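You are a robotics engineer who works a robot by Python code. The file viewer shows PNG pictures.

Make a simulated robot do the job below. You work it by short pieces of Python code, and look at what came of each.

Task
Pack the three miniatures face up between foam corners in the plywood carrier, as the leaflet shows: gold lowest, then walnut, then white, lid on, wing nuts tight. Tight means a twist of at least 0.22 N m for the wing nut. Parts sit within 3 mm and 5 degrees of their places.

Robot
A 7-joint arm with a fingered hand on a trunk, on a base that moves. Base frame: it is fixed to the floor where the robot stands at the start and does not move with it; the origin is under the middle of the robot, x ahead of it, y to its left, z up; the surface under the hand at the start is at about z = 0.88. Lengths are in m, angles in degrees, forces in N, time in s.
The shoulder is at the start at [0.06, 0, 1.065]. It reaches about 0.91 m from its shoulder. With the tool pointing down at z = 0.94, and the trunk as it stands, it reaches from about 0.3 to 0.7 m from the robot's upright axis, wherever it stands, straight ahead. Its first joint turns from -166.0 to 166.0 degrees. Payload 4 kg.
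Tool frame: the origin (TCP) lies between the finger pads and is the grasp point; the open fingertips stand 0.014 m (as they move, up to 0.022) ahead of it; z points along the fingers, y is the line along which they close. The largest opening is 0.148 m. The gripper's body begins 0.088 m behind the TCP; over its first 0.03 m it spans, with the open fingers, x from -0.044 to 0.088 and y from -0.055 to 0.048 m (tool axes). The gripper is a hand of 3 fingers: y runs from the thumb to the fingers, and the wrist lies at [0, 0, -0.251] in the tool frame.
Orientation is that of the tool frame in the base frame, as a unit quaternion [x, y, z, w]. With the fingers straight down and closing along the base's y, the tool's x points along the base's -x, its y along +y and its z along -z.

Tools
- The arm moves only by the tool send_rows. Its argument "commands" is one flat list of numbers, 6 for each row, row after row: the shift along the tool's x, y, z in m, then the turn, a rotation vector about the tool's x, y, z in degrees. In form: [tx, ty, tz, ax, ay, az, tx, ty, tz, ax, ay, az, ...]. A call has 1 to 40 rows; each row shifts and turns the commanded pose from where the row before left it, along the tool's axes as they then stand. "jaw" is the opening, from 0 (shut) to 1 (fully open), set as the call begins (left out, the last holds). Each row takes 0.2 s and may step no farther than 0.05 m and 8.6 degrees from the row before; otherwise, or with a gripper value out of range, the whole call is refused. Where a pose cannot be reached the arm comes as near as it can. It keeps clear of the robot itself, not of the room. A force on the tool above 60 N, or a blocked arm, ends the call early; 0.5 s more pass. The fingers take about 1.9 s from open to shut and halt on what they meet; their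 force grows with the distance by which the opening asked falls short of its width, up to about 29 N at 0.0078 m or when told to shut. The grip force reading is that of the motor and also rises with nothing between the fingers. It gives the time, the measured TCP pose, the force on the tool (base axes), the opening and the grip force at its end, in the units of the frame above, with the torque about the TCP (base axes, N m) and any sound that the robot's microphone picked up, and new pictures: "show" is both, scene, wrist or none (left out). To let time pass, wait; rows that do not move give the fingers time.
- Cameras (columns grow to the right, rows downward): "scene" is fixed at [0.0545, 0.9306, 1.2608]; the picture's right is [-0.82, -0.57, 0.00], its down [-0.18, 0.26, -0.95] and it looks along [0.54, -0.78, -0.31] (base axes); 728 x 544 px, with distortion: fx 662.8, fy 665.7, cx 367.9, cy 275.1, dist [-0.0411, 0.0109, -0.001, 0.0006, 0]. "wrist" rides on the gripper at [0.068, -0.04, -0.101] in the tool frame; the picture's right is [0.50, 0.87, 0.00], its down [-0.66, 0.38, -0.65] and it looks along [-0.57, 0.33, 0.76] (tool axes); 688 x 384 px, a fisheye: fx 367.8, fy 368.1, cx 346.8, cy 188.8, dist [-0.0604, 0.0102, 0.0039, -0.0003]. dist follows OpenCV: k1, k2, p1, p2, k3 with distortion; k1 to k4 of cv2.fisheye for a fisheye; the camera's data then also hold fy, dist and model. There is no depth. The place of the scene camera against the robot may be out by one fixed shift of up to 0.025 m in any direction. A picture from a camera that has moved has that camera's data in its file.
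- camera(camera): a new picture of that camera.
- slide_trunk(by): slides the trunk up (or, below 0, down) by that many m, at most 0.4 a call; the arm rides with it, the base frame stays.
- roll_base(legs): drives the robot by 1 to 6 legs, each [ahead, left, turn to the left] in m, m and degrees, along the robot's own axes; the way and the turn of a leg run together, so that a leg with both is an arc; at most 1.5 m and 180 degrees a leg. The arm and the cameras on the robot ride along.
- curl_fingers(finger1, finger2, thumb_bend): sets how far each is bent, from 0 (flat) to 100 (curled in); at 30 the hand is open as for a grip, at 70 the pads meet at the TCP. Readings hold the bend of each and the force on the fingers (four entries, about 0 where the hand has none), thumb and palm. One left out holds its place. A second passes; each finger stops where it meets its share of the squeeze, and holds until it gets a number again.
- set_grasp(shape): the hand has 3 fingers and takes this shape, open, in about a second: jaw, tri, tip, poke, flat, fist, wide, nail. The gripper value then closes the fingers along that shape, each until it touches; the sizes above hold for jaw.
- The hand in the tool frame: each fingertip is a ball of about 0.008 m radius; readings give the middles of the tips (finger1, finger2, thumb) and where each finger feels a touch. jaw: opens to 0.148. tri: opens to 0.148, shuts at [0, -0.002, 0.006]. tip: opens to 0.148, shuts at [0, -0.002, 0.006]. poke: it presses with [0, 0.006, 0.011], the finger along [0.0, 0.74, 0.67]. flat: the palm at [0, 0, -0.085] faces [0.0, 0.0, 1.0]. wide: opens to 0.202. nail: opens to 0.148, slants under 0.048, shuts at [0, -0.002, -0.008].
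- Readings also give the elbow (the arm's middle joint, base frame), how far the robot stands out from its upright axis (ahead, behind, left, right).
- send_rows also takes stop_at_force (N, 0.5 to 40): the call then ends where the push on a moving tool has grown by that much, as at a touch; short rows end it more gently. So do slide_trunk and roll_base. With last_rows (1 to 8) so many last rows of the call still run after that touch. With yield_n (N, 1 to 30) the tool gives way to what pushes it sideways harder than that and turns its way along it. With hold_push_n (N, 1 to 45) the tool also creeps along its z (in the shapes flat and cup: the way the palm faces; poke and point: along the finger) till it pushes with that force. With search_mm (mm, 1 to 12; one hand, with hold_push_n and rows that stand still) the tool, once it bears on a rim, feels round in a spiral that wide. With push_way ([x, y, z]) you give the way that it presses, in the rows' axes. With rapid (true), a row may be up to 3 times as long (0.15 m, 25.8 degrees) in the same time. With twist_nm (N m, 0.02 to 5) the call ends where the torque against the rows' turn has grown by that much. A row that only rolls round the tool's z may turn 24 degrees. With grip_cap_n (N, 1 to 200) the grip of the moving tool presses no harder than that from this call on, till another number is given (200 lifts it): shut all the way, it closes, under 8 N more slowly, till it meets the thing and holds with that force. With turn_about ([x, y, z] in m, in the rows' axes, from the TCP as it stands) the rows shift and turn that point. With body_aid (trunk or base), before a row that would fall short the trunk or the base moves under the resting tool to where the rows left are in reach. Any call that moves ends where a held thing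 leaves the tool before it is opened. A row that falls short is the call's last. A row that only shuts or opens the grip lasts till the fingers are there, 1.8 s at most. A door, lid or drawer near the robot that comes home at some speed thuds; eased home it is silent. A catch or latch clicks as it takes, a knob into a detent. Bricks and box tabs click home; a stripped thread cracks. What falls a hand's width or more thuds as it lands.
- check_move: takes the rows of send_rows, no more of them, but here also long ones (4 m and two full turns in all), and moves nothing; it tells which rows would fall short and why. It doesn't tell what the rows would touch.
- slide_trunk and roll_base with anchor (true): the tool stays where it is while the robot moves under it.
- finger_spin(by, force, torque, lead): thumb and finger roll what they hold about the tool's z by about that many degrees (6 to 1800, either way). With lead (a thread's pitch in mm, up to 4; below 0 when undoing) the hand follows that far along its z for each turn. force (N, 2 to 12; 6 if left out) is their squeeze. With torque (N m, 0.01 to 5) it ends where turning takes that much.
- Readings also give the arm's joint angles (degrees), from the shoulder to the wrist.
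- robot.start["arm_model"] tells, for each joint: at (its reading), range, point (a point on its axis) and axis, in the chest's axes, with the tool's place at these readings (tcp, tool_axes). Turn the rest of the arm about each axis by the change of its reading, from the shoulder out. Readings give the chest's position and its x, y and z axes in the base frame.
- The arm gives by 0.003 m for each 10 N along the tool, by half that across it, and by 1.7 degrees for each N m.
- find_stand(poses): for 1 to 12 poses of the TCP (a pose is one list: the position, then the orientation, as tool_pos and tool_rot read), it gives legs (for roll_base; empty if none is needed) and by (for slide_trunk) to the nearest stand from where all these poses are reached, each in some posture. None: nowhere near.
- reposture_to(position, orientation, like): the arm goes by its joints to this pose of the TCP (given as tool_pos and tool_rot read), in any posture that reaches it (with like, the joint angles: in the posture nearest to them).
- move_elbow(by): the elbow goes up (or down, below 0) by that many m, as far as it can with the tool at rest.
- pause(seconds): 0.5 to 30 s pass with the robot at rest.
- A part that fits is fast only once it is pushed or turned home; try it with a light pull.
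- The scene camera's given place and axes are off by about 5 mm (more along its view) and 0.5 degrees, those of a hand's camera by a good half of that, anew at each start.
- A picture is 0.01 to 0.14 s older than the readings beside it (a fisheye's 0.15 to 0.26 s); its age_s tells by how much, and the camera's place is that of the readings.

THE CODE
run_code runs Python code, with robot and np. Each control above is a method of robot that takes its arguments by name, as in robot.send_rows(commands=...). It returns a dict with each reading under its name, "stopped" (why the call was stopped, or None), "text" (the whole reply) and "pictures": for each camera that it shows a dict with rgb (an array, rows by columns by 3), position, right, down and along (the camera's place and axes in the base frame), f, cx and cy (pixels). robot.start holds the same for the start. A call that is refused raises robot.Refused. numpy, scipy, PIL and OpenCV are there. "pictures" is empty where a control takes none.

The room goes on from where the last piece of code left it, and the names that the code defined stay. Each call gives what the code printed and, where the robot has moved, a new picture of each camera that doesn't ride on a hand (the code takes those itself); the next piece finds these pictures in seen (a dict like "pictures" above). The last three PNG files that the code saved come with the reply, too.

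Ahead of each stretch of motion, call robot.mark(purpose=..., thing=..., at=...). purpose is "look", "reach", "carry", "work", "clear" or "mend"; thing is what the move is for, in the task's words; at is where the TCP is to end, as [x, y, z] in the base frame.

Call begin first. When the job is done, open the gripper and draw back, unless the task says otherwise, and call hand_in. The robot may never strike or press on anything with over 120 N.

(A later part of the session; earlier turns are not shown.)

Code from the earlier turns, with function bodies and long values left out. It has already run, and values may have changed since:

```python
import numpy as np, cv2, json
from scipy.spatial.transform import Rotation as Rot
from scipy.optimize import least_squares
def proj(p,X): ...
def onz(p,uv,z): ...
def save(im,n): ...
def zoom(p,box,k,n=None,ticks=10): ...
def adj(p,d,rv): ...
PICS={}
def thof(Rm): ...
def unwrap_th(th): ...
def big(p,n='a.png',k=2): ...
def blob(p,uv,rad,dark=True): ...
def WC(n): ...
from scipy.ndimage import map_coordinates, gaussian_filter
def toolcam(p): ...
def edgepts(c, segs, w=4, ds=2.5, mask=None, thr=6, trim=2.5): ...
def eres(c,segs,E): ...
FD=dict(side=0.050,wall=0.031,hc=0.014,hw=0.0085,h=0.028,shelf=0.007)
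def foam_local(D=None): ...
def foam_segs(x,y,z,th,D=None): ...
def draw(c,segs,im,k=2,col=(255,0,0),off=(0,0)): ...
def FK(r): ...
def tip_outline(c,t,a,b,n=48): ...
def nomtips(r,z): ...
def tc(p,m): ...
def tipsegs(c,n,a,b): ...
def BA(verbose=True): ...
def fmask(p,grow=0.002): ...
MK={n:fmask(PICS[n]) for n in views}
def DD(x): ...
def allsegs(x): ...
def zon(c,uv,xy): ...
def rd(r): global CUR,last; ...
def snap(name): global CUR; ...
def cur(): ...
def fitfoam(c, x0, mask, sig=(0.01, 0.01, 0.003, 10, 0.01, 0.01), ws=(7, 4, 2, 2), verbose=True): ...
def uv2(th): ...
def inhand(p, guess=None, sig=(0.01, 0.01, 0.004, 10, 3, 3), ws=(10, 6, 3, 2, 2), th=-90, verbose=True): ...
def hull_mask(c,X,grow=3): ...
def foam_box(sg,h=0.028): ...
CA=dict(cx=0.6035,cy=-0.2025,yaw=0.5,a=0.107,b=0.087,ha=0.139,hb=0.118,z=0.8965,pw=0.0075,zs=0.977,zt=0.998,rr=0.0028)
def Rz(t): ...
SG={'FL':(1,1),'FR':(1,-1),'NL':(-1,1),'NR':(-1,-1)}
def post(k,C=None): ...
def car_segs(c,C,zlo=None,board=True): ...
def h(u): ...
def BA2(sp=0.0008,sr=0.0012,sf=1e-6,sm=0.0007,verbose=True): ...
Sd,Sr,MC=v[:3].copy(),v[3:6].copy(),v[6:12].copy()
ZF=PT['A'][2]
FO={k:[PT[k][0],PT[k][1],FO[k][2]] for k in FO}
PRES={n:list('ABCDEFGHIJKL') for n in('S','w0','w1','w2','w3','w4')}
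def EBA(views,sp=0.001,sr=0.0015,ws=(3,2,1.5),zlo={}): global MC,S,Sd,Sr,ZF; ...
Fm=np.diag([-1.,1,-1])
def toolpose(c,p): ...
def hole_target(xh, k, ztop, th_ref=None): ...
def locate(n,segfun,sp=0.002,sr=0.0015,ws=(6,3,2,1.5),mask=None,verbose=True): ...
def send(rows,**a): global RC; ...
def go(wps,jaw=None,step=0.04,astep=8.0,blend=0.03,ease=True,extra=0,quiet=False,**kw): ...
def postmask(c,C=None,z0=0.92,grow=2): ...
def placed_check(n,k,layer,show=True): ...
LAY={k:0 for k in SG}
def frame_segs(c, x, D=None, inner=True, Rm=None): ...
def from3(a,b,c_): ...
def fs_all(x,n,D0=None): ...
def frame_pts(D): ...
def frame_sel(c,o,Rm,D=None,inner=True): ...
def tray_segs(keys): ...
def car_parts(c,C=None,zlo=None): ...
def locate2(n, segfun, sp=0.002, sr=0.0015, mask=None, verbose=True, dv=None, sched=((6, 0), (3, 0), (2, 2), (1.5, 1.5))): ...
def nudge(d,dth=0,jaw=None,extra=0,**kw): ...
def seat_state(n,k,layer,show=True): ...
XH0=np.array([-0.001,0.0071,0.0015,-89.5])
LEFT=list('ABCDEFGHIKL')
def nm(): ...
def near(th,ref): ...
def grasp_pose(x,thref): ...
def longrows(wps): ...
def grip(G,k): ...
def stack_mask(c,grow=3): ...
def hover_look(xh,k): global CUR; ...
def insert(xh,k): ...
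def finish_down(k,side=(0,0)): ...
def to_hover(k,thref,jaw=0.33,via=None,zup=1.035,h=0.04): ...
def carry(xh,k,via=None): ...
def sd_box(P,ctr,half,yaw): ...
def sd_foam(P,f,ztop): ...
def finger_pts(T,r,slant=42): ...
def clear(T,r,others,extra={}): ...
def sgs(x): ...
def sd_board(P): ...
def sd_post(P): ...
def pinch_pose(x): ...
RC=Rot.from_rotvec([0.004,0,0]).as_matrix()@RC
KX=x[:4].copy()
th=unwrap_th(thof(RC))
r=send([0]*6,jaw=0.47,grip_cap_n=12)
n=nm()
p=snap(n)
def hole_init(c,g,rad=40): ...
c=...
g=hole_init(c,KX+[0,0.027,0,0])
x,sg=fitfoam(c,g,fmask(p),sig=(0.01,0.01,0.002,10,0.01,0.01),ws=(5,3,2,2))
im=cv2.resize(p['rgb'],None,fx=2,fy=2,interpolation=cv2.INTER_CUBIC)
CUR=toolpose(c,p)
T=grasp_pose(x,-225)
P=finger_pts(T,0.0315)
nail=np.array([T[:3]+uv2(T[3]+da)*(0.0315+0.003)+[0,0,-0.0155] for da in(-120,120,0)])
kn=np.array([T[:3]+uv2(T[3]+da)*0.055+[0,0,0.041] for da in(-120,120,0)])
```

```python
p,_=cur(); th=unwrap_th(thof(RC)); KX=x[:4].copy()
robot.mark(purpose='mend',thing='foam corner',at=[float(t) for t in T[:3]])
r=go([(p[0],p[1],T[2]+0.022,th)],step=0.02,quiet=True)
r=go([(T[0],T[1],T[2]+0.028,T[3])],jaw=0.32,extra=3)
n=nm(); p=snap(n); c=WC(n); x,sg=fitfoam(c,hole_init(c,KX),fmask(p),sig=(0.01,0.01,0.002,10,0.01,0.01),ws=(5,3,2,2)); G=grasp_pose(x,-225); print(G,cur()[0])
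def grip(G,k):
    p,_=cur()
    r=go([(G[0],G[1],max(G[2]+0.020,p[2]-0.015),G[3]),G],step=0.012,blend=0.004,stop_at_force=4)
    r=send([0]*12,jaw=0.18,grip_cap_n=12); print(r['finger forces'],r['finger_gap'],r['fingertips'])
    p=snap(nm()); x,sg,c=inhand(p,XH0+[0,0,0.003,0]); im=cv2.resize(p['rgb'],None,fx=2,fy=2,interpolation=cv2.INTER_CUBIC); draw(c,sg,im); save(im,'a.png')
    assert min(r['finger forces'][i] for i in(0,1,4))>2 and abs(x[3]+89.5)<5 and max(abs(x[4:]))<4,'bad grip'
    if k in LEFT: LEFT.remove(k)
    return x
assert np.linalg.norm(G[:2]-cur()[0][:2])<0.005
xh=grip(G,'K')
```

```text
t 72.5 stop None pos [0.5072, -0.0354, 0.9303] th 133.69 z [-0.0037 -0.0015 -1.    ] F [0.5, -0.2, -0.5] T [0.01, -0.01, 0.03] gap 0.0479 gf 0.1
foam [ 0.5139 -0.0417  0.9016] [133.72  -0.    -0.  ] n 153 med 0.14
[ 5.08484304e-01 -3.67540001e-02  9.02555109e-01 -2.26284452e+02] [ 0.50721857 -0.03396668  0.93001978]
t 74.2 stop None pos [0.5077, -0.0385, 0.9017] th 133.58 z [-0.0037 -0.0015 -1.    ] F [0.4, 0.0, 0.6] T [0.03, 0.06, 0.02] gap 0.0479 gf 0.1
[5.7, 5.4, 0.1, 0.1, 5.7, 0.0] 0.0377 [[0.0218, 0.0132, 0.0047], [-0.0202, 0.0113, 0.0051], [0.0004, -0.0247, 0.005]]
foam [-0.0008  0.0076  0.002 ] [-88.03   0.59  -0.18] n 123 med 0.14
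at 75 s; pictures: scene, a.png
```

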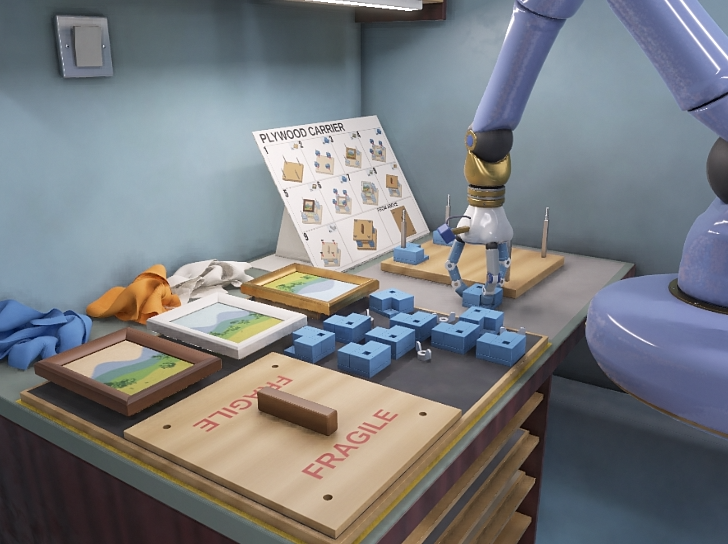

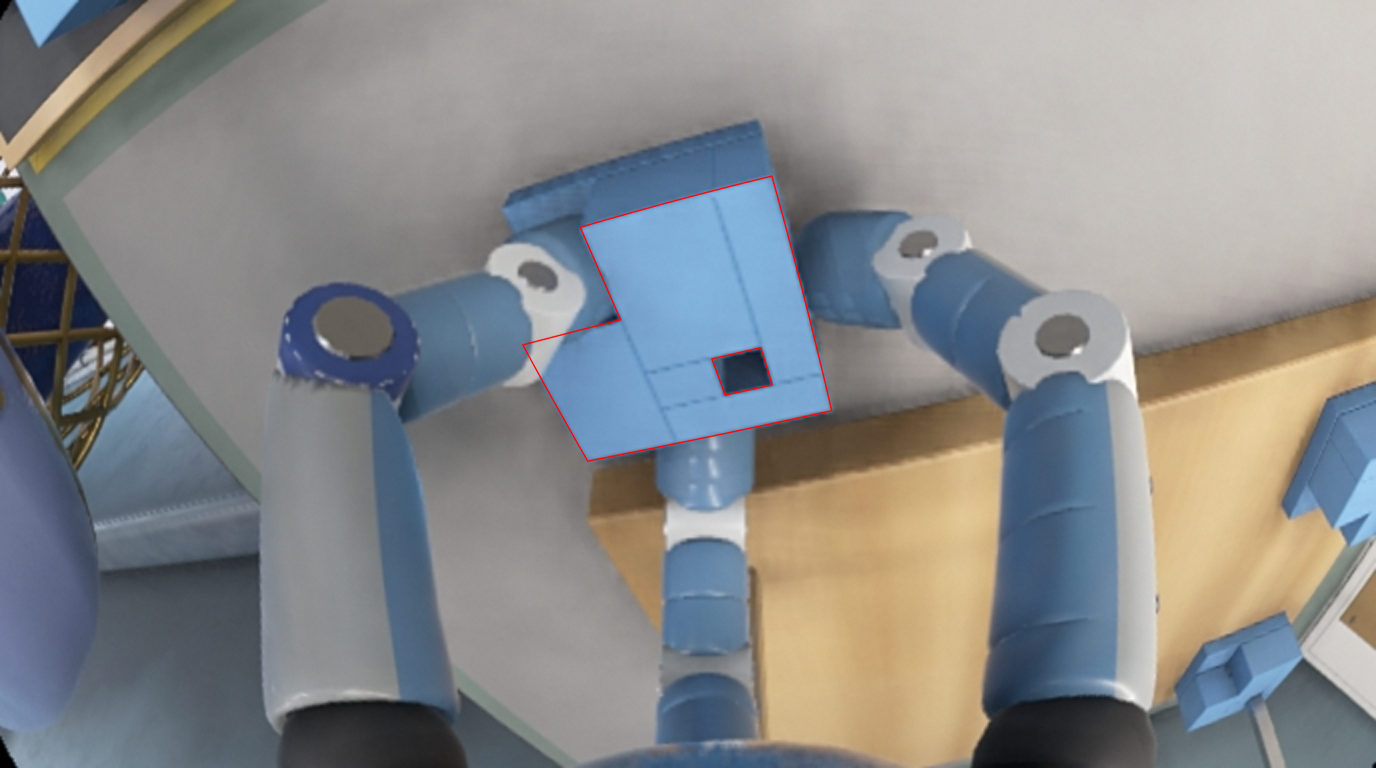

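```python
def carry(xh,k,via=None,z1=1.0,step=0.032):
    p,_=cur(); th0=unwrap_th(thof(RC)); T=hole_target(xh,k,1.036)
    robot.mark(purpose='carry',thing='foam corner',at=[float(T[0]),float(T[1]),float(CA['z']+FD['h']*(LAY[k]+1))])
    w=[(p[0],p[1],z1,th0)]+(via if via is not None else [(p[0]+0.3*(T[0]-p[0]),p[1]+0.3*(T[1]-p[1]),1.045,th0+0.3*(T[3]-th0))])+[T]
    r=go(w,blend=0.03,extra=3,step=step); print(r['finger forces'],r['fingertips'])
    assert not r['stopped']
    return hover_look(xh,k)
xh=carry(xh,'NR',via=[],z1=1.052); print(last['joint angles'],last['elbow'])
```

```text
t 79.4 stop None pos [0.5043, -0.2862, 1.036] th 42.72 z [ 0.0037 -0.0016 -1.    ] F [-0.5, -0.5, 0.3] T [0.02, 0.02, -0.02] gap 0.0377 gf 8.1
[4.5, 5.0, 0.1, 0.1, 11.8, 0.0] [[0.0206, 0.0125, 0.0042], [-0.0206, 0.0104, 0.0037], [-0.0007, -0.0268, 0.0056]]
foam [ 0.0025  0.0063 -0.0061] [-91.96  -0.58  -5.64] n 121 med 0.27
loc w30 [ 1.96 -1.66 -0.09] [-0.05  0.01 -0.03] sd [0.25 0.25 0.18] n 106 31 med 0.06 0.06
hole off [   3.92    3.93 1028.58] tilt [ 0.0026 -0.0024 -1.    ]
[-1.7, 36.9, -54.8, 98.4, 33.7, 62.5, 73.3] [0.3512, -0.0239, 1.4093]
at 79 s; pictures: scene, a.png
```

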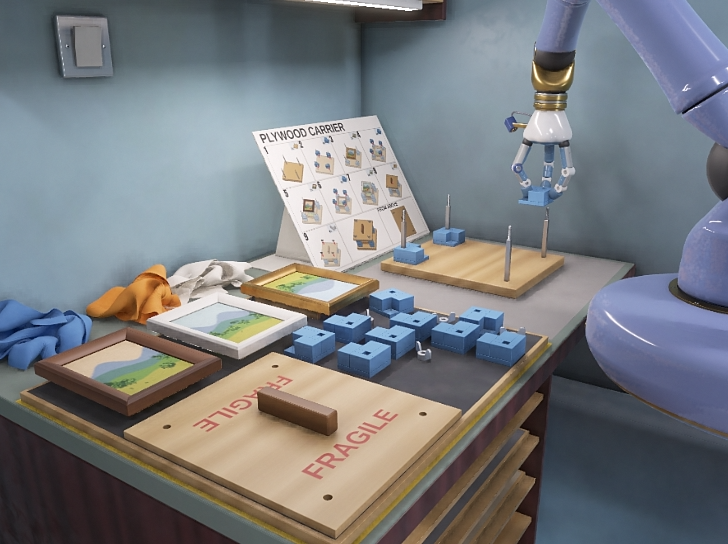

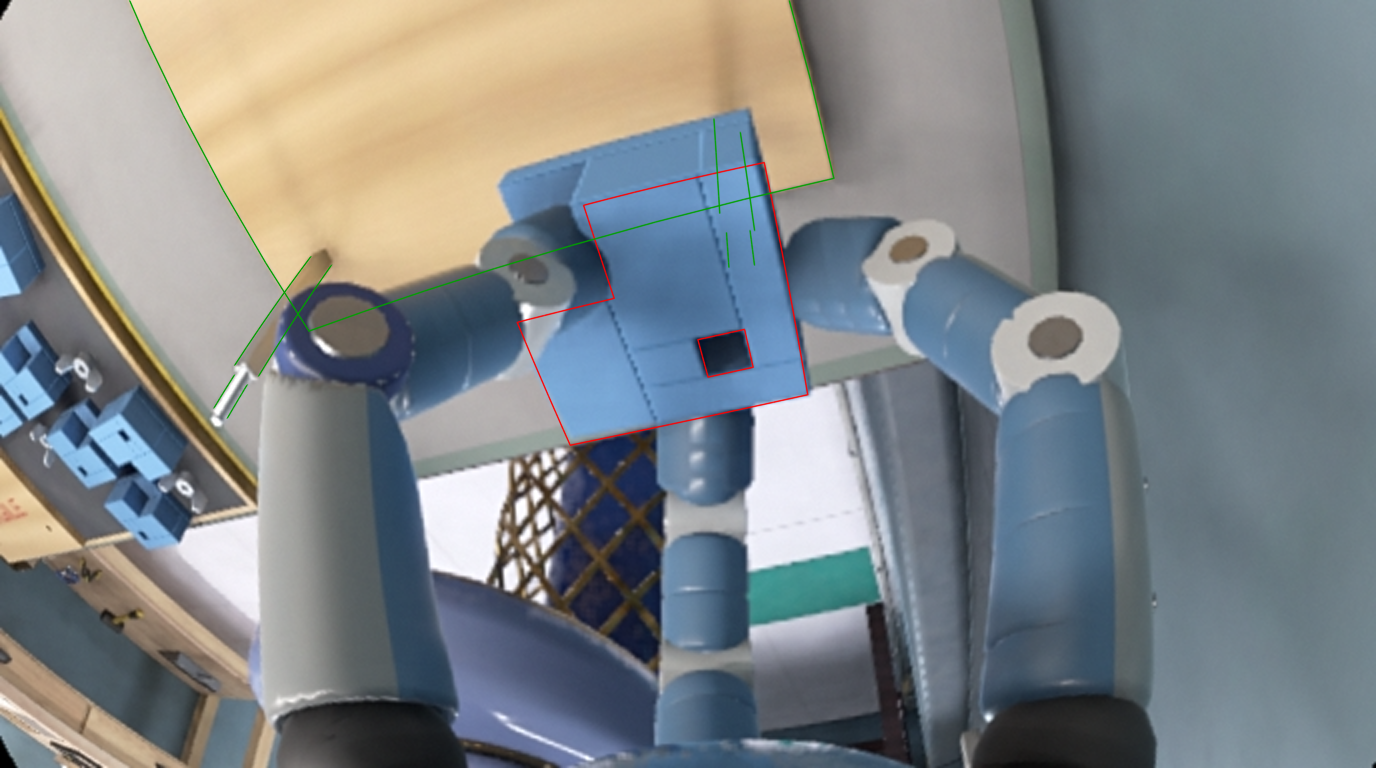

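```python
p0_=PICS['w30']; p=robot.camera(camera='wrist')['pictures']['wrist']; p['tips']=p0_['tips']
print(blob(p,h((725,353)),22),blob(p0_,h((725,353)),22))
res_=[]
for z0 in(-0.006,-0.002,0.001):
    c=toolcam(p); c=dict(c); c['position']=Fm@c['position']
    for k in('right','down','along'): c[k]=Fm@c[k]
    g=np.r_[onz(c,[blob(p,h((725,353)),22)],z0)[0],-91]
    x,sg=fitfoam(c,g,fmask(p),sig=(0.01,0.01,0.01,10,10,10),ws=(8,5,3,2,2)); res_.append((x,sg))
im=zoom(c,(220,40,480,260),5); draw(c,res_[-1][1],im,k=5,off=np.array([220,40])); save(im,'a.png')
Sx=adj(robot.camera(camera='scene')['pictures']['scene'],Sd,Sr); im=zoom(Sx,(505,165,585,235),12); sgw=(res_[-1][1]@Fm.T)@CUR[1].T+CUR[0]; draw(Sx,sgw[:6],im,k=12,off=np.array([505,165])); save(im,'b.png')
```

```text
[360.88137809 175.78906641] [360.87775631 175.78623815]
foam [ 0.0025  0.0063 -0.0061] [-91.98  -0.48  -5.79] n 116 med 0.28
foam [ 0.0025  0.0063 -0.0061] [-91.98  -0.49  -5.77] n 117 med 0.28
foam [ 0.0008  0.0057 -0.0038] [-90.67  -0.91  -2.94] n 115 med 0.27
at 79 s; pictures: a.png, b.png
```

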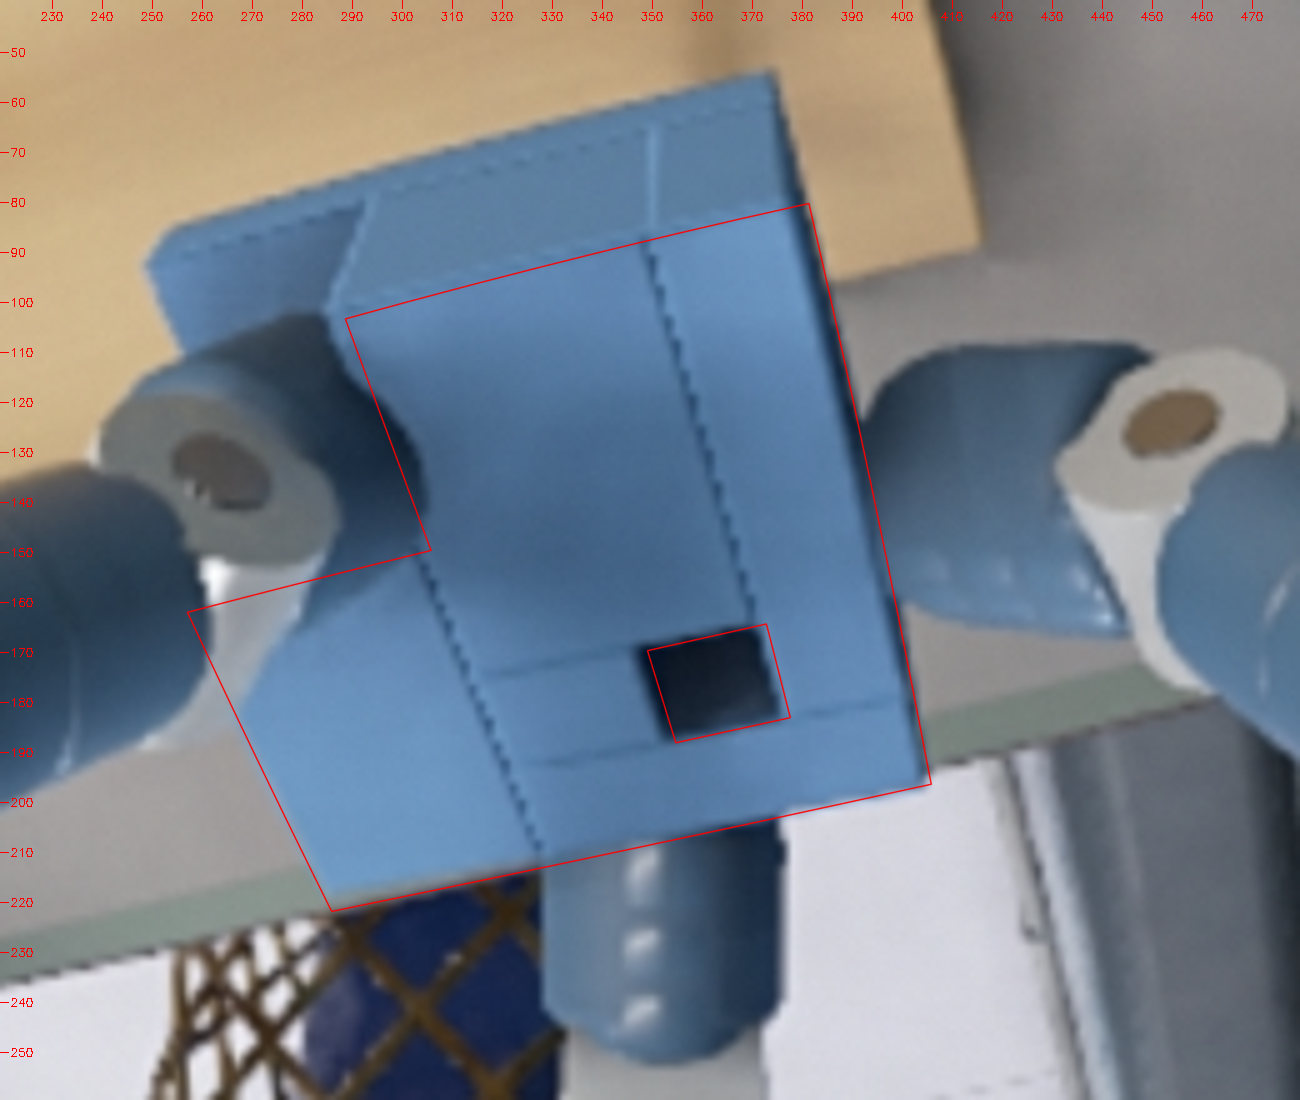

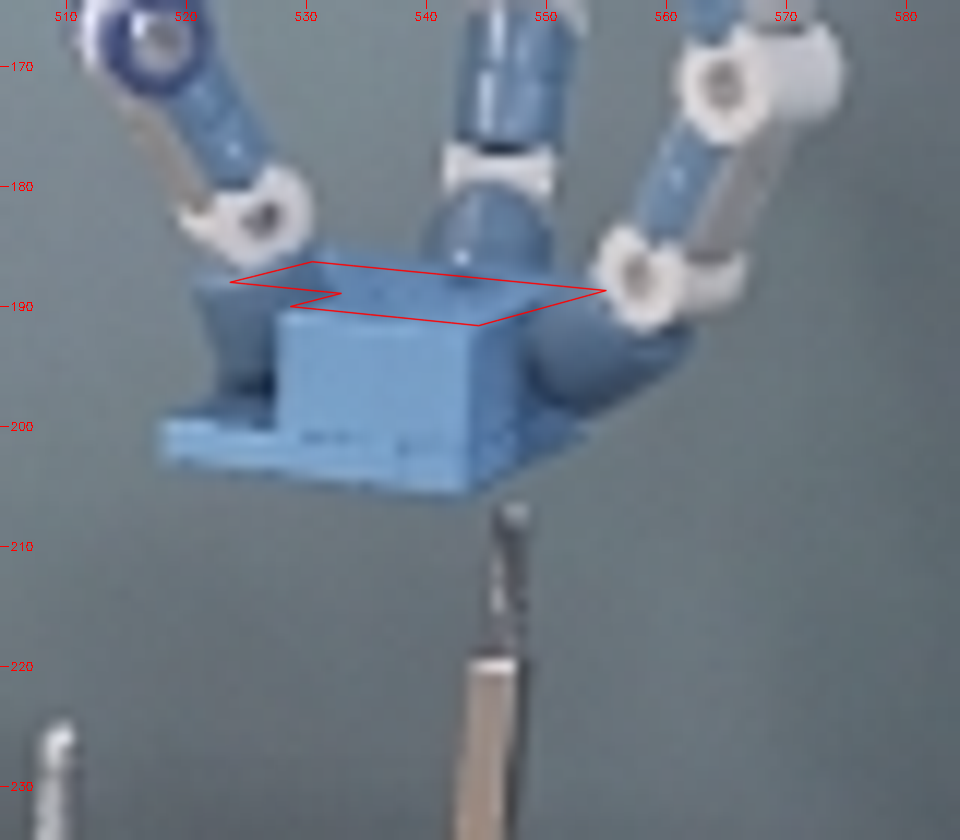

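```python
def foam_model():
    Lc=foam_local(); V=Lc[:6,0].copy(); Hh=np.array([0,0,-FD['h']]); inner=V[1]+V[5]-V[0]
    return Lc,V,Hh,inner
def foam_edges(cl):
    # visible edges for a camera at cl in the foam's own frame
    Lc,V,Hh,inner=foam_model(); sg=[tuple(s) for s in Lc]; B=np.array([V[0],V[1],inner,V[5]])+Hh; ctr=B.mean(0); vis=[]
    for i in range(4):
        a,b=B[i],B[(i+1)%4]; nrm=(a+b)/2-ctr; nrm/=np.linalg.norm(nrm); vis.append((cl-a)@nrm/np.linalg.norm(cl-a))
        if vis[-1]>0.06: sg.append((a,b))
    return np.array(sg)
def pose6(x): return (Rot.from_rotvec(np.radians([x[4],x[5],0]))*Rot.from_euler('z',x[3],degrees=True)).as_matrix()
Lc,V,Hh,inner=foam_model(); print(V.round(4))
p=PICS['w30']; c=toolcam(p); c=dict(c); c['position']=Fm@c['position']
for k in('right','down','along'): c[k]=Fm@c[k]
g=res_[-1][0]; print(proj(c,V@pose6(g).T+g[:3]).round(0), proj(c,Lc[6:,0]@pose6(g).T+g[:3]).round(0))
```

```text
[[-0.02   -0.      0.    ]
 [ 0.0157 -0.0357  0.    ]
 [ 0.0378 -0.0135  0.    ]
 [ 0.0244  0.      0.    ]
 [ 0.0378  0.0135  0.    ]
 [ 0.0157  0.0357  0.    ]]
[[406. 196.]
 [381.  80.]
 [289. 103.]
 [306. 150.]
 [257. 162.]
 [286. 222.]] [[378. 183.]
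 [373. 164.]
 [349. 170.]
 [355. 188.]]
at 79 s; pictures: none, as the robot has not moved
```

```python
P3=np.array([V[0],V[1],V[2],V[5],*Lc[6:,0],V[1]+Hh,inner+Hh]); U=np.array([(403,195),(377,80),(285,101.5),(285.3,218.7),(375.5,183),(370.5,164.5),(347,168.6),(353,187.5),(374.5,53.5),(254,85)])
o=least_squares(lambda x:(proj(c,P3@pose6(x).T+x[:3])-U).ravel(),g,x_scale=[.001,.001,.001,1,1,1]); x=o.x; print(x.round(4),np.abs(o.fun).round(1))
def refine_full(c,x,mask,ws=(1.5,1.5),sig=(0.01,0.01,0.01,10,10,10)):
    x0=x.copy()
    for w_ in ws:
        L_=foam_edges(pose6(x).T@(c['position']-x[:3])); E=edgepts(c,L_@pose6(x).T+x[:3],w=w_,mask=mask,thr=2.5)
        o=least_squares(lambda x:np.r_[eres(c,L_@pose6(x).T+x[:3],E),0.5*(x-x0)/np.array(sig)],x,loss='cauchy',f_scale=0.2*w_,x_scale=[.001,.001,.001,1,1,1]); x=o.x
    return x,L_@pose6(x).T+x[:3],np.median(np.abs(o.fun[:-6])),len(E[0])
x,sg,md,ne=refine_full(c,x,fmask(p)); print(x.round(4),md,ne)
im=zoom(c,(220,40,480,260),5); draw(c,sg,im,k=5,off=np.array([220,40])); save(im,'a.png')
im=zoom(Sx,(505,165,585,235),12); Xb=np.array([V[0],V[1],inner,V[5]])+Hh; sgb=np.array([(Xb[i],Xb[(i+1)%4]) for i in range(4)]+[tuple(s) for s in Lc[:6]]+[(Lc[6+i,0]+Hh,Lc[6+i,1]+Hh) for i in range(4)])
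sgw=((sgb@pose6(x).T+x[:3])@Fm.T)@CUR[1].T+CUR[0]; draw(Sx,np.concatenate([sgw,car_segs(Sx,CA)]),im,k=12,off=np.array([505,165])); save(im,'b.png')
Hb=CUR[0]+CUR[1]@Fm@(x[:3]+pose6(x)@Hh); Ht=CUR[0]+CUR[1]@Fm@x[:3]; print((Hb-post('NR'))*1e3,(Ht-post('NR'))*1e3); xh=x.copy()
for n_ in('w7','w8','w9','w17','w29'):
    q=PICS[n_]; x1,_,cc=inhand(q,XH0+[0,0,0.003,0],verbose=False); x2,_,md,ne=refine_full(cc,x1,fmask(q),ws=(2,1.5)); print(n_,x1.round(4),x2.round(4),round(md,2),q['tips'].tolist())
```

```text
[ 9.00000e-04  4.70000e-03 -3.70000e-03 -8.98812e+01  1.52460e+00
 -1.70200e-01] [1.4 1.6 0.4 0.  0.1 0.5 0.2 0.8 0.1 0.5 0.1 0.7 0.5 0.1 0.4 0.6 0.5 0.4
 0.3 0.2]
[ 6.00000e-04  4.40000e-03 -2.80000e-03 -8.97987e+01  1.60090e+00
  3.20000e-03] 0.16180149069161742 167
[   6.15639983    3.27556009 1005.01491012] [   6.63471882    3.84959941 1031.80449186]
w7 [-9.00000e-04  7.60000e-03  2.30000e-03 -8.88329e+01 -4.22800e-01
 -1.78900e-01] [-7.00000e-04  7.80000e-03  1.90000e-03 -8.86842e+01 -5.22900e-01
 -1.05210e+00] 0.16 [[0.0218, 0.0128, 0.0036], [-0.0206, 0.0099, 0.0046], [0.0004, -0.0257, 0.0054]]
w8 [-7.00000e-04  7.10000e-03  2.70000e-03 -8.93647e+01 -5.83200e-01
  4.95100e-01] [-3.0000e-04  7.5000e-03  2.0000e-03 -8.9282e+01 -7.4290e-01 -7.8470e-01] 0.19 [[0.0208, 0.0117, 0.0045], [-0.0206, 0.0099, 0.0046], [-0.0007, -0.0266, 0.0049]]
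w9 [-1.40000e-03  6.60000e-03  3.30000e-03 -8.89287e+01  4.34900e-01
 -1.34600e-01] [-9.00000e-04  7.20000e-03  2.40000e-03 -8.88453e+01  3.57400e-01
 -1.83620e+00] 0.17 [[0.0208, 0.0117, 0.0045], [-0.0208, 0.0117, 0.0043], [-0.0007, -0.0266, 0.0049]]
w17 [-4.00000e-04  7.60000e-03  2.40000e-03 -8.81424e+01  7.68100e-01
  1.27380e+00] [ 1.00000e-04  7.90000e-03  1.70000e-03 -8.83116e+01  8.37000e-01
  1.89600e-01] 0.15 [[0.0226, 0.0132, 0.0051], [-0.0212, 0.0122, 0.0046], [0.0006, -0.0256, 0.0044]]
w29 [-8.00000e-04  7.60000e-03  2.00000e-03 -8.80264e+01  5.88100e-01
 -1.83600e-01] [-6.00000e-04  7.70000e-03  1.70000e-03 -8.79401e+01  7.23900e-01
 -4.27600e-01] 0.12 [[0.0218, 0.0132, 0.0047], [-0.0202, 0.0113, 0.0051], [0.0004, -0.0247, 0.005]]
at 79 s; pictures: a.png, b.png
```

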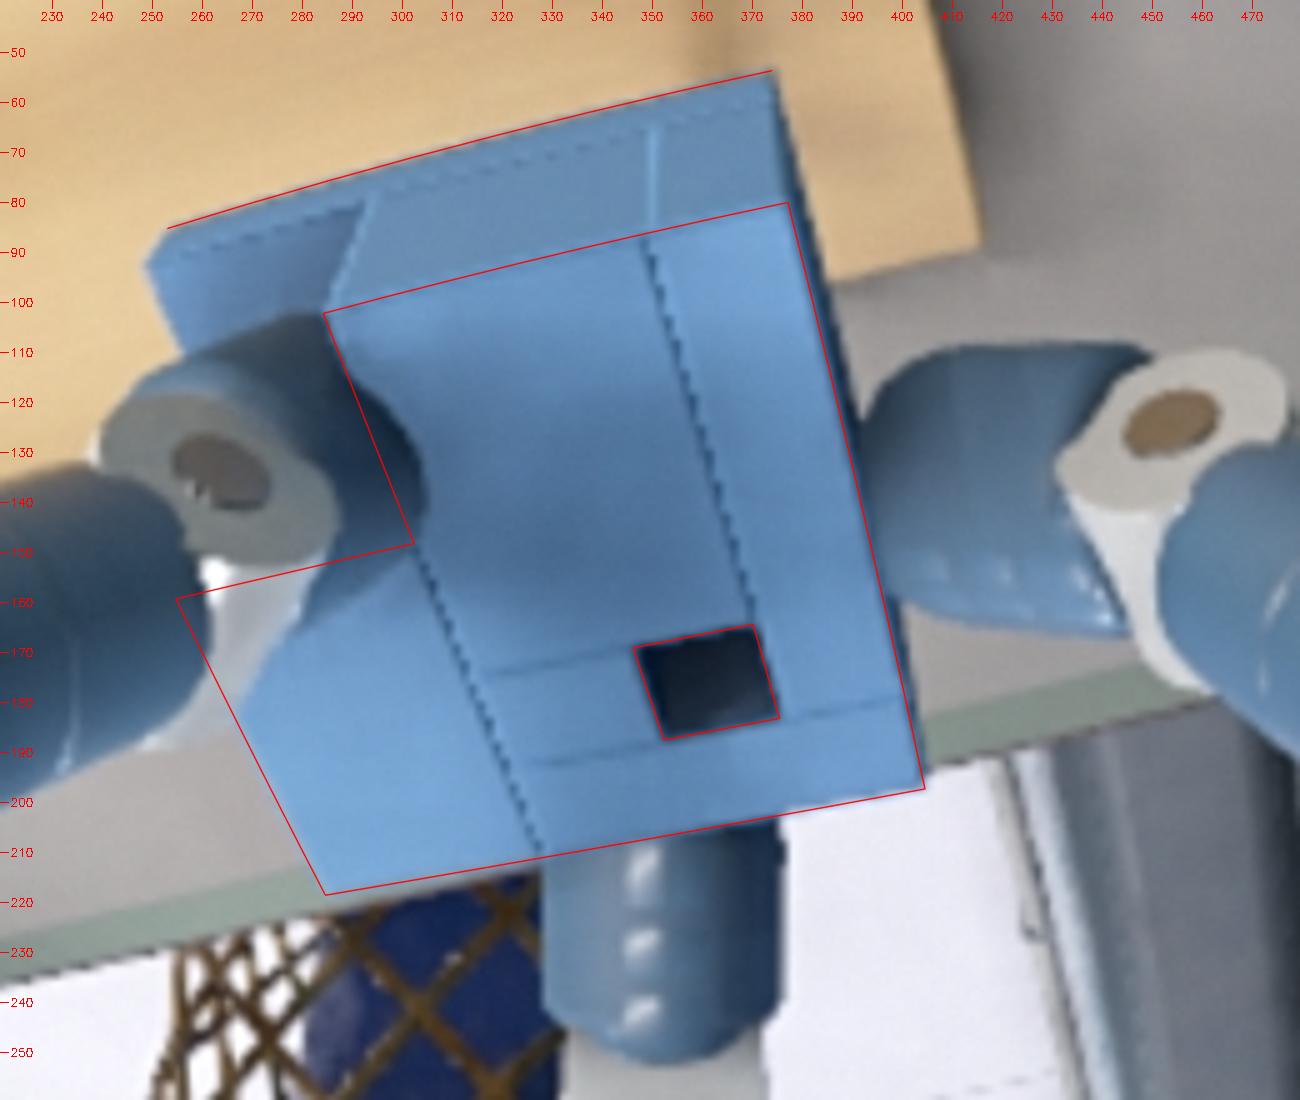

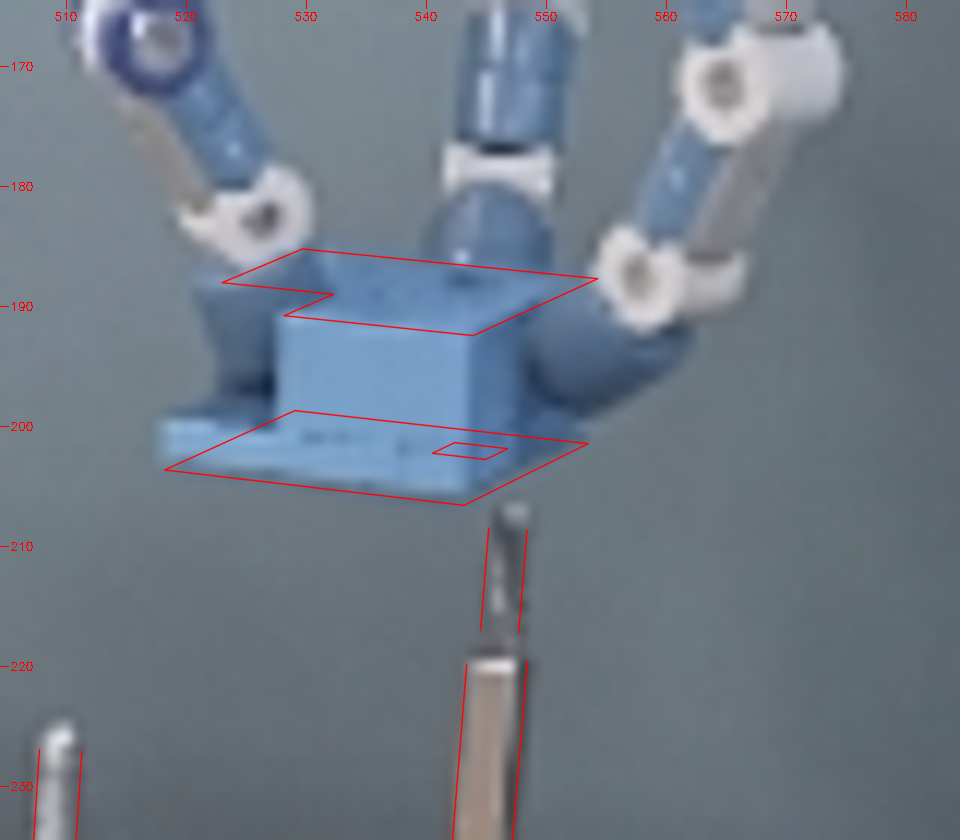

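```python
robot.mark(purpose='carry',thing='foam corner',at=[0.499,-0.287,0.924])
def inhand2(p,guess):
    c=toolcam(p); c=dict(c); c['position']=Fm@c['position']
    for k in('right','down','along'): c[k]=Fm@c[k]
    mask=fmask(p); best=None
    for dz in(0,-0.003,-0.006,0.002):
        g=np.r_[hole_init(c,[guess[0],guess[1],guess[2]+dz,guess[3]],rad=22),0,0]
        x,sg,md,ne=refine_full(c,g,mask,ws=(4,3,2,1.5),sig=(0.003,0.003,0.003,3,1.5,1.5))
        if best is None or md/ne<best[2]/best[3]: best=(x,sg,md,ne)
    print('inhand',best[0][:3].round(4),best[0][3:].round(2),'n',best[3],'med %.2f'%best[2]); return best[0],best[1],c
def insert(xh,k,extra_xy=(0,0),drop=0.003):
    xx=np.array(xh[:4]); xx[:2]+=(pose6(xh)@[0,0,-0.016])[:2]
    T=hole_target(xx,k,CA['z']+FD['h']*(LAY[k]+1)-0.003); T[:2]+=extra_xy; p,_=cur()
    r=go([(T[0],T[1],p[2]-drop,T[3]),T],step=0.01,blend=0.001,stop_at_force=6,extra=3); print(r['finger forces'])
    n=nm(); snap(n); return seat_state(n,k,LAY[k]+1)
off,ye,c=insert(xh,'NR',extra_xy=(-0.0003,-0.0002),drop=0.001)
```

```text
t 85.0 stop stopped in row 14: the force on the tool changed by as much as was asked; the commanded pose now lies on the row's line, as far along as the tool got pos [0.4953, -0.2893, 0.9248] th 44.57 z [-0.0011  0.0026 -1.    ] F [1.0, 1.5, 3.2] T [0.0, -0.07, 0.05] gap 0.0376 gf 12.1
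[6.8, 8.2, 0.1, 0.0, 17.2, 0.1]
loc w31 [ 2.58  0.24 -0.56] [-0.27  0.12  0.16] sd [0.19 0.09 0.16] n 130 98 med 0.16 0.07
off [-0.57 -0.66  0.69] yaw err -0.46 tilt [-0.5  0.1] tool [ 0.4976 -0.2898  0.9237]
at 85 s; pictures: scene, a.png
```

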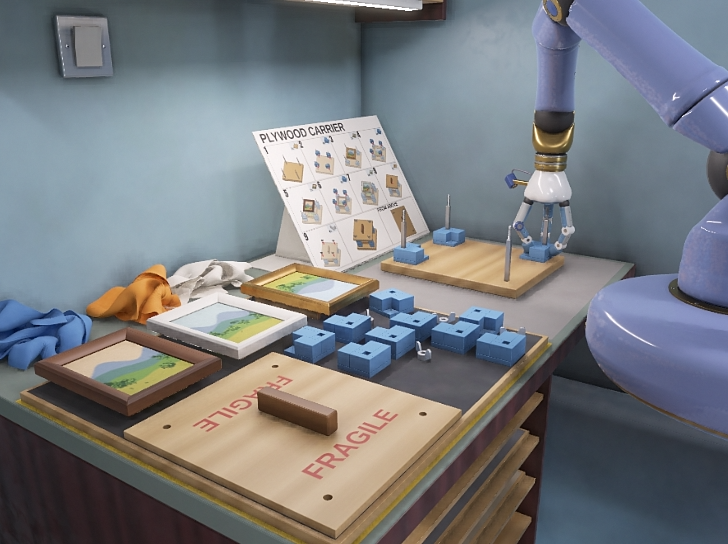

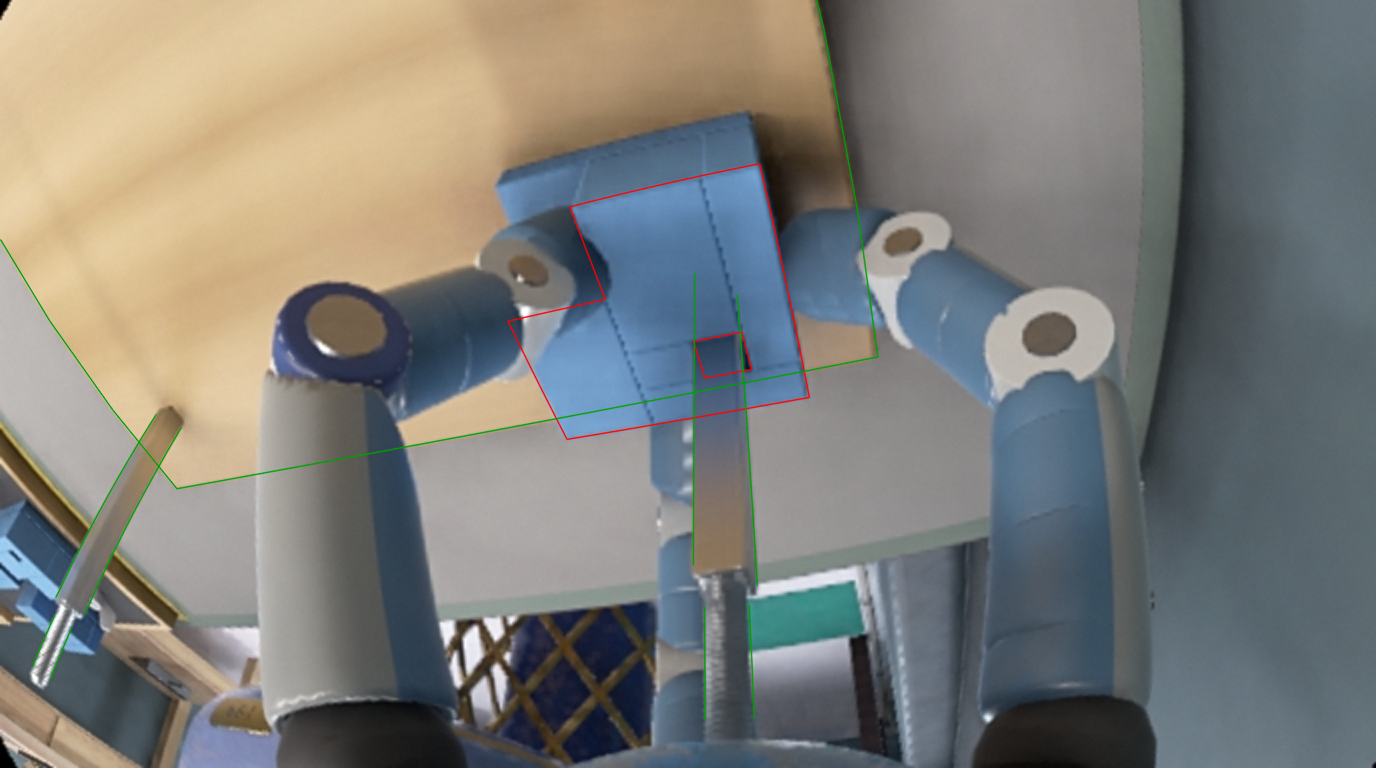

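```python
def release(k):
    P=post(k); robot.mark(purpose='clear',thing='foam corner',at=[float(P[0]),float(P[1]),1.04])
    r=send([0]*12,jaw=0.34); n=nm(); snap(n); off,ye,c=seat_state(n,k,LAY[k]+1); LAY[k]+=1; return off,ye
release('NR')
def to_hover(k,thref,jaw=0.33,via=None,zup=1.035,h=0.04):
    f=FO[k]; T=grasp_pose([f[0],f[1],ZF+0.001,f[2]],thref); p,_=cur(); th0=unwrap_th(thof(RC))
    robot.mark(purpose='reach',thing='foam corner',at=[float(t) for t in T[:3]])
    w=[(p[0],p[1],zup+0.005,th0)] if p[2]<zup else []
    w+=via or []
    w+=[(T[0]+0.2*(p[0]-T[0]),T[1]+0.2*(p[1]-T[1]),zup,T[3]+0.15*(th0-T[3])),(T[0],T[1],T[2]+h,T[3])]
    r=go(w,jaw=jaw,blend=0.018,extra=3); n=nm(); p=snap(n); c=WC(n); MK[n]=fmask(p)
    x,sg=fitfoam(c,hole_init(c,[f[0],f[1],ZF,f[2]],rad=22),MK[n],sig=(0.01,0.01,0.002,10,0.01,0.01),ws=(5,3,2,2))
    im=cv2.resize(p['rgb'],None,fx=2,fy=2,interpolation=cv2.INTER_CUBIC); draw(c,sg,im); save(im,'b.png'); PRES[n]=list(LEFT)
    G=grasp_pose(x,T[3]); print('map',np.round(f,4),n,'move',((G[:3]-cur()[0])*1e3).round(1)); return G
XH0[2]=0.0
print(unwrap_th(thof(RC)))
G=to_hover('C',-44,via=[(0.50,-0.05,1.045,-200)])
```

```text
loc w32 [ 2.25 -0.65 -1.3 ] [-0.1   0.17  0.01] sd [0.2  0.18 0.22] n 127 81 med 0.16 0.09
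off [-1.06 -0.87 -0.04] yaw err -0.43 tilt [-0.3  0.1] tool [ 0.4969 -0.2905  0.9229]
-315.7183563243184
t 94.7 stop None pos [0.3743, 0.1657, 0.959] th -44.10 z [-0.005   0.0066 -1.    ] F [-0.2, 0.8, -0.4] T [-0.01, 0.01, 0.0] gap 0.0494 gf 0.1
foam [0.3734 0.1702 0.9149] [-43.95  -0.    -0.  ] n 150 med 0.15
map [  0.3735   0.171  -44.2462] w33 move [  3.1   1.1 -43.7]
at 95 s; pictures: scene, a.png, b.png
```

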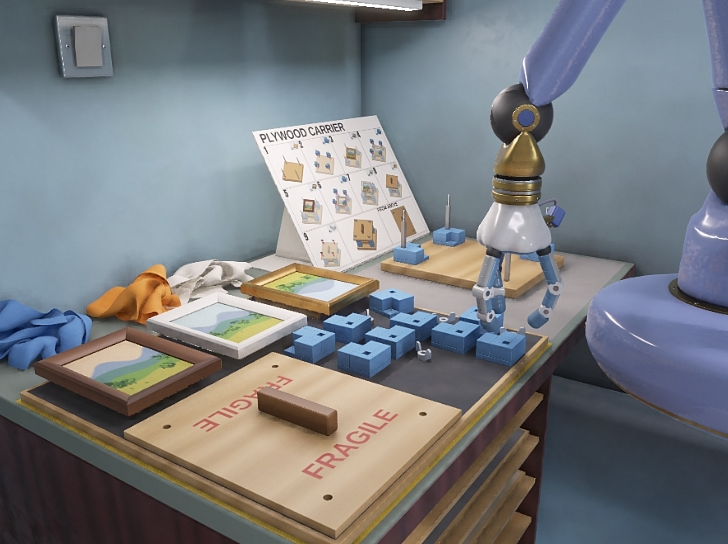

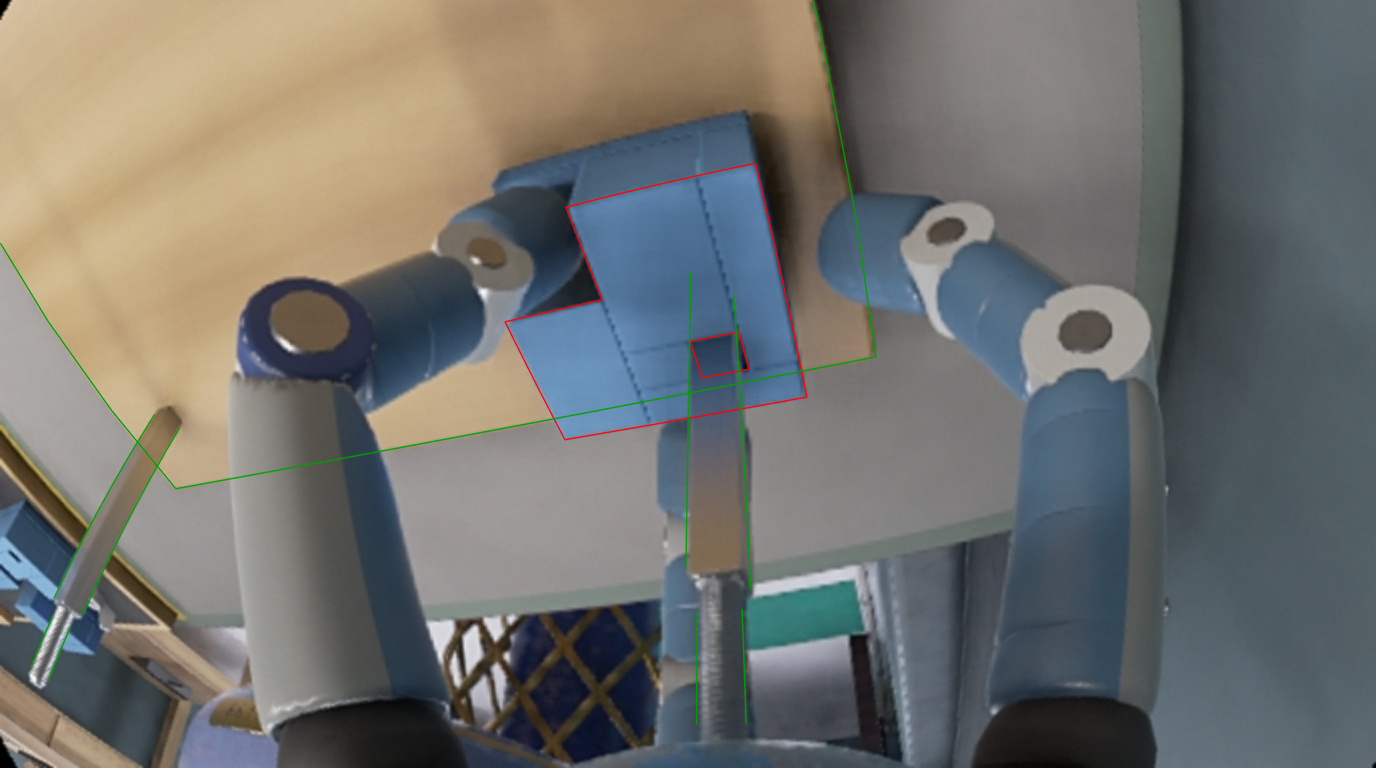

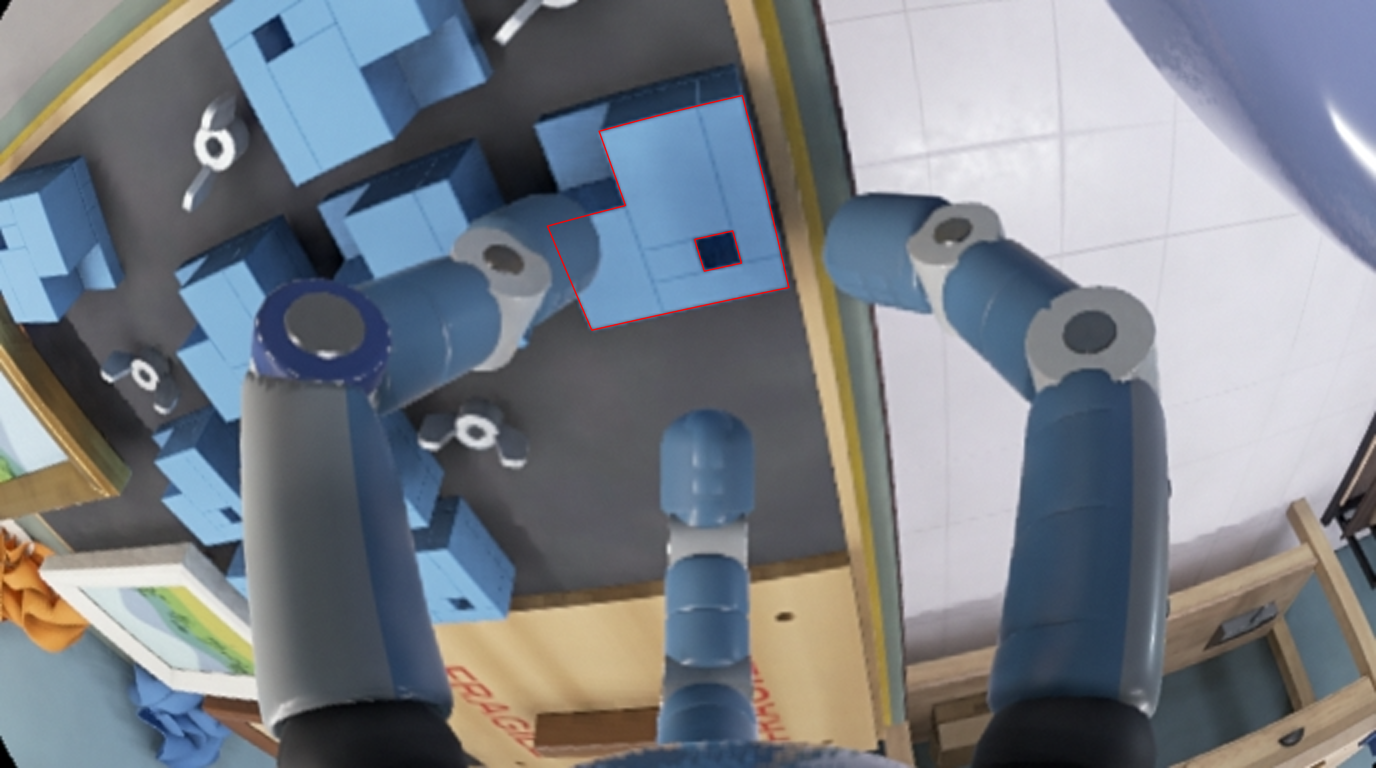

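```python
_snap=snap
def snap(name):
    global RC
    p=_snap(name); d=Rot.from_matrix(p['R']@RC.T).as_rotvec(); RC=Rot.from_rotvec(0.25*d).as_matrix()@RC; return p
RC=Rot.from_rotvec([0.003,0.002,0]).as_matrix()@RC; print(RC[:,2])
def grip(G,k):
    p,_=cur()
    r=go([(G[0],G[1],max(G[2]+0.020,p[2]-0.015),G[3]),G],step=0.012,blend=0.004,stop_at_force=4)
    r=send([0]*12,jaw=0.24,grip_cap_n=200); print(r['finger forces'],r['finger_gap'],r['gripper_force'],r['fingertips'])
    p=snap(nm()); x,sg,c=inhand2(p,XH0+[0,0,0.002,0])
    assert min(r['finger forces'][i] for i in(0,1,4))>2 and abs(x[3]+89.5)<5 and max(abs(x[4:]))<4,'bad grip'
    if k in LEFT: LEFT.remove(k)
    return x
def hover_look(xh,k):
    global CUR
    n=nm(); p=snap(n); xh,sg,c=inhand2(p,xh[:4]); V_=foam_local()@pose6(xh).T+xh[:3]; MK[n]=fmask(p)|hull_mask(c,foam_box(V_))|stack_mask(WC(n)); MK[n][368:]=1
    im=cv2.resize(p['rgb'],None,fx=2,fy=2,interpolation=cv2.INTER_CUBIC); draw(c,sg,im)
    c=locate2(n,lambda c:car_parts(c,zlo={kk:CA['z']+FD['h']*LAY[kk] for kk in SG})[:2],sp=0.0012,sr=0.001,sched=((8,0),(3,0),(2,2),(1.5,1.5)))
    draw(c,car_segs(c,CA),im,col=(0,160,0)); save(im,'a.png'); CUR=toolpose(c,p); H=CUR[0]+CUR[1]@Fm@xh[:3]
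    print(n,'hole off',((H-post(k))*1e3).round(2),'tilt',CUR[1][:,2].round(4)); return xh
xh=grip(G,'C'); xh=carry(xh,'NL',via=[(0.44,0.04,1.04,-45)]); print(last['joint angles'])
```

```text
[-0.002       0.00299999 -0.9999935 ]
t 97.3 stop stopped in row 5: the force on the tool changed by as much as was asked; the commanded pose now lies on the row's line, as far along as the tool got pos [0.3785, 0.1667, 0.9141] th -43.48 z [ 0.0016 -0.0037 -1.    ] F [0.1, 1.1, 3.6] T [-0.07, -0.07, 0.02] gap 0.048 gf 0.1
[13.6, 13.2, 0.1, 0.0, 16.5, 0.0] 0.04 17.0 [[0.0207, 0.0115, 0.0034], [-0.0206, 0.0117, 0.0048], [0.0006, -0.0259, 0.005]]
inhand [0.0004 0.0079 0.0022] [-90.26   0.77  -0.14] n 172 med 0.15
t 102.2 stop None pos [0.5047, -0.1242, 1.034] th -44.97 z [ 8.0e-04 -1.8e-03 -1.0e+00] F [-0.2, 0.1, -0.6] T [-0.02, 0.01, 0.02] gap 0.0403 gf 17.8
[12.1, 12.9, 0.0, 0.0, 17.6, 0.0] [[0.0207, 0.0115, 0.0034], [-0.0206, 0.0117, 0.0048], [0.0006, -0.0259, 0.005]]
inhand [0.0005 0.0077 0.0024] [-90.21   0.48  -0.58] n 169 med 0.15
loc w35 [ 0.03 -0.54 -0.83] [ 0.07  0.05 -0.03] sd [0.25 0.25 0.2 ] n 91 24 med 0.07 0.11
w35 hole off [   4.11   -3.11 1036.54] tilt [-0.0015 -0.0011 -1.    ]
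[-4.8, 16.3, -26.7, 115.4, 9.4, 50.2, -162.0]
at 102 s; pictures: scene, a.png
```

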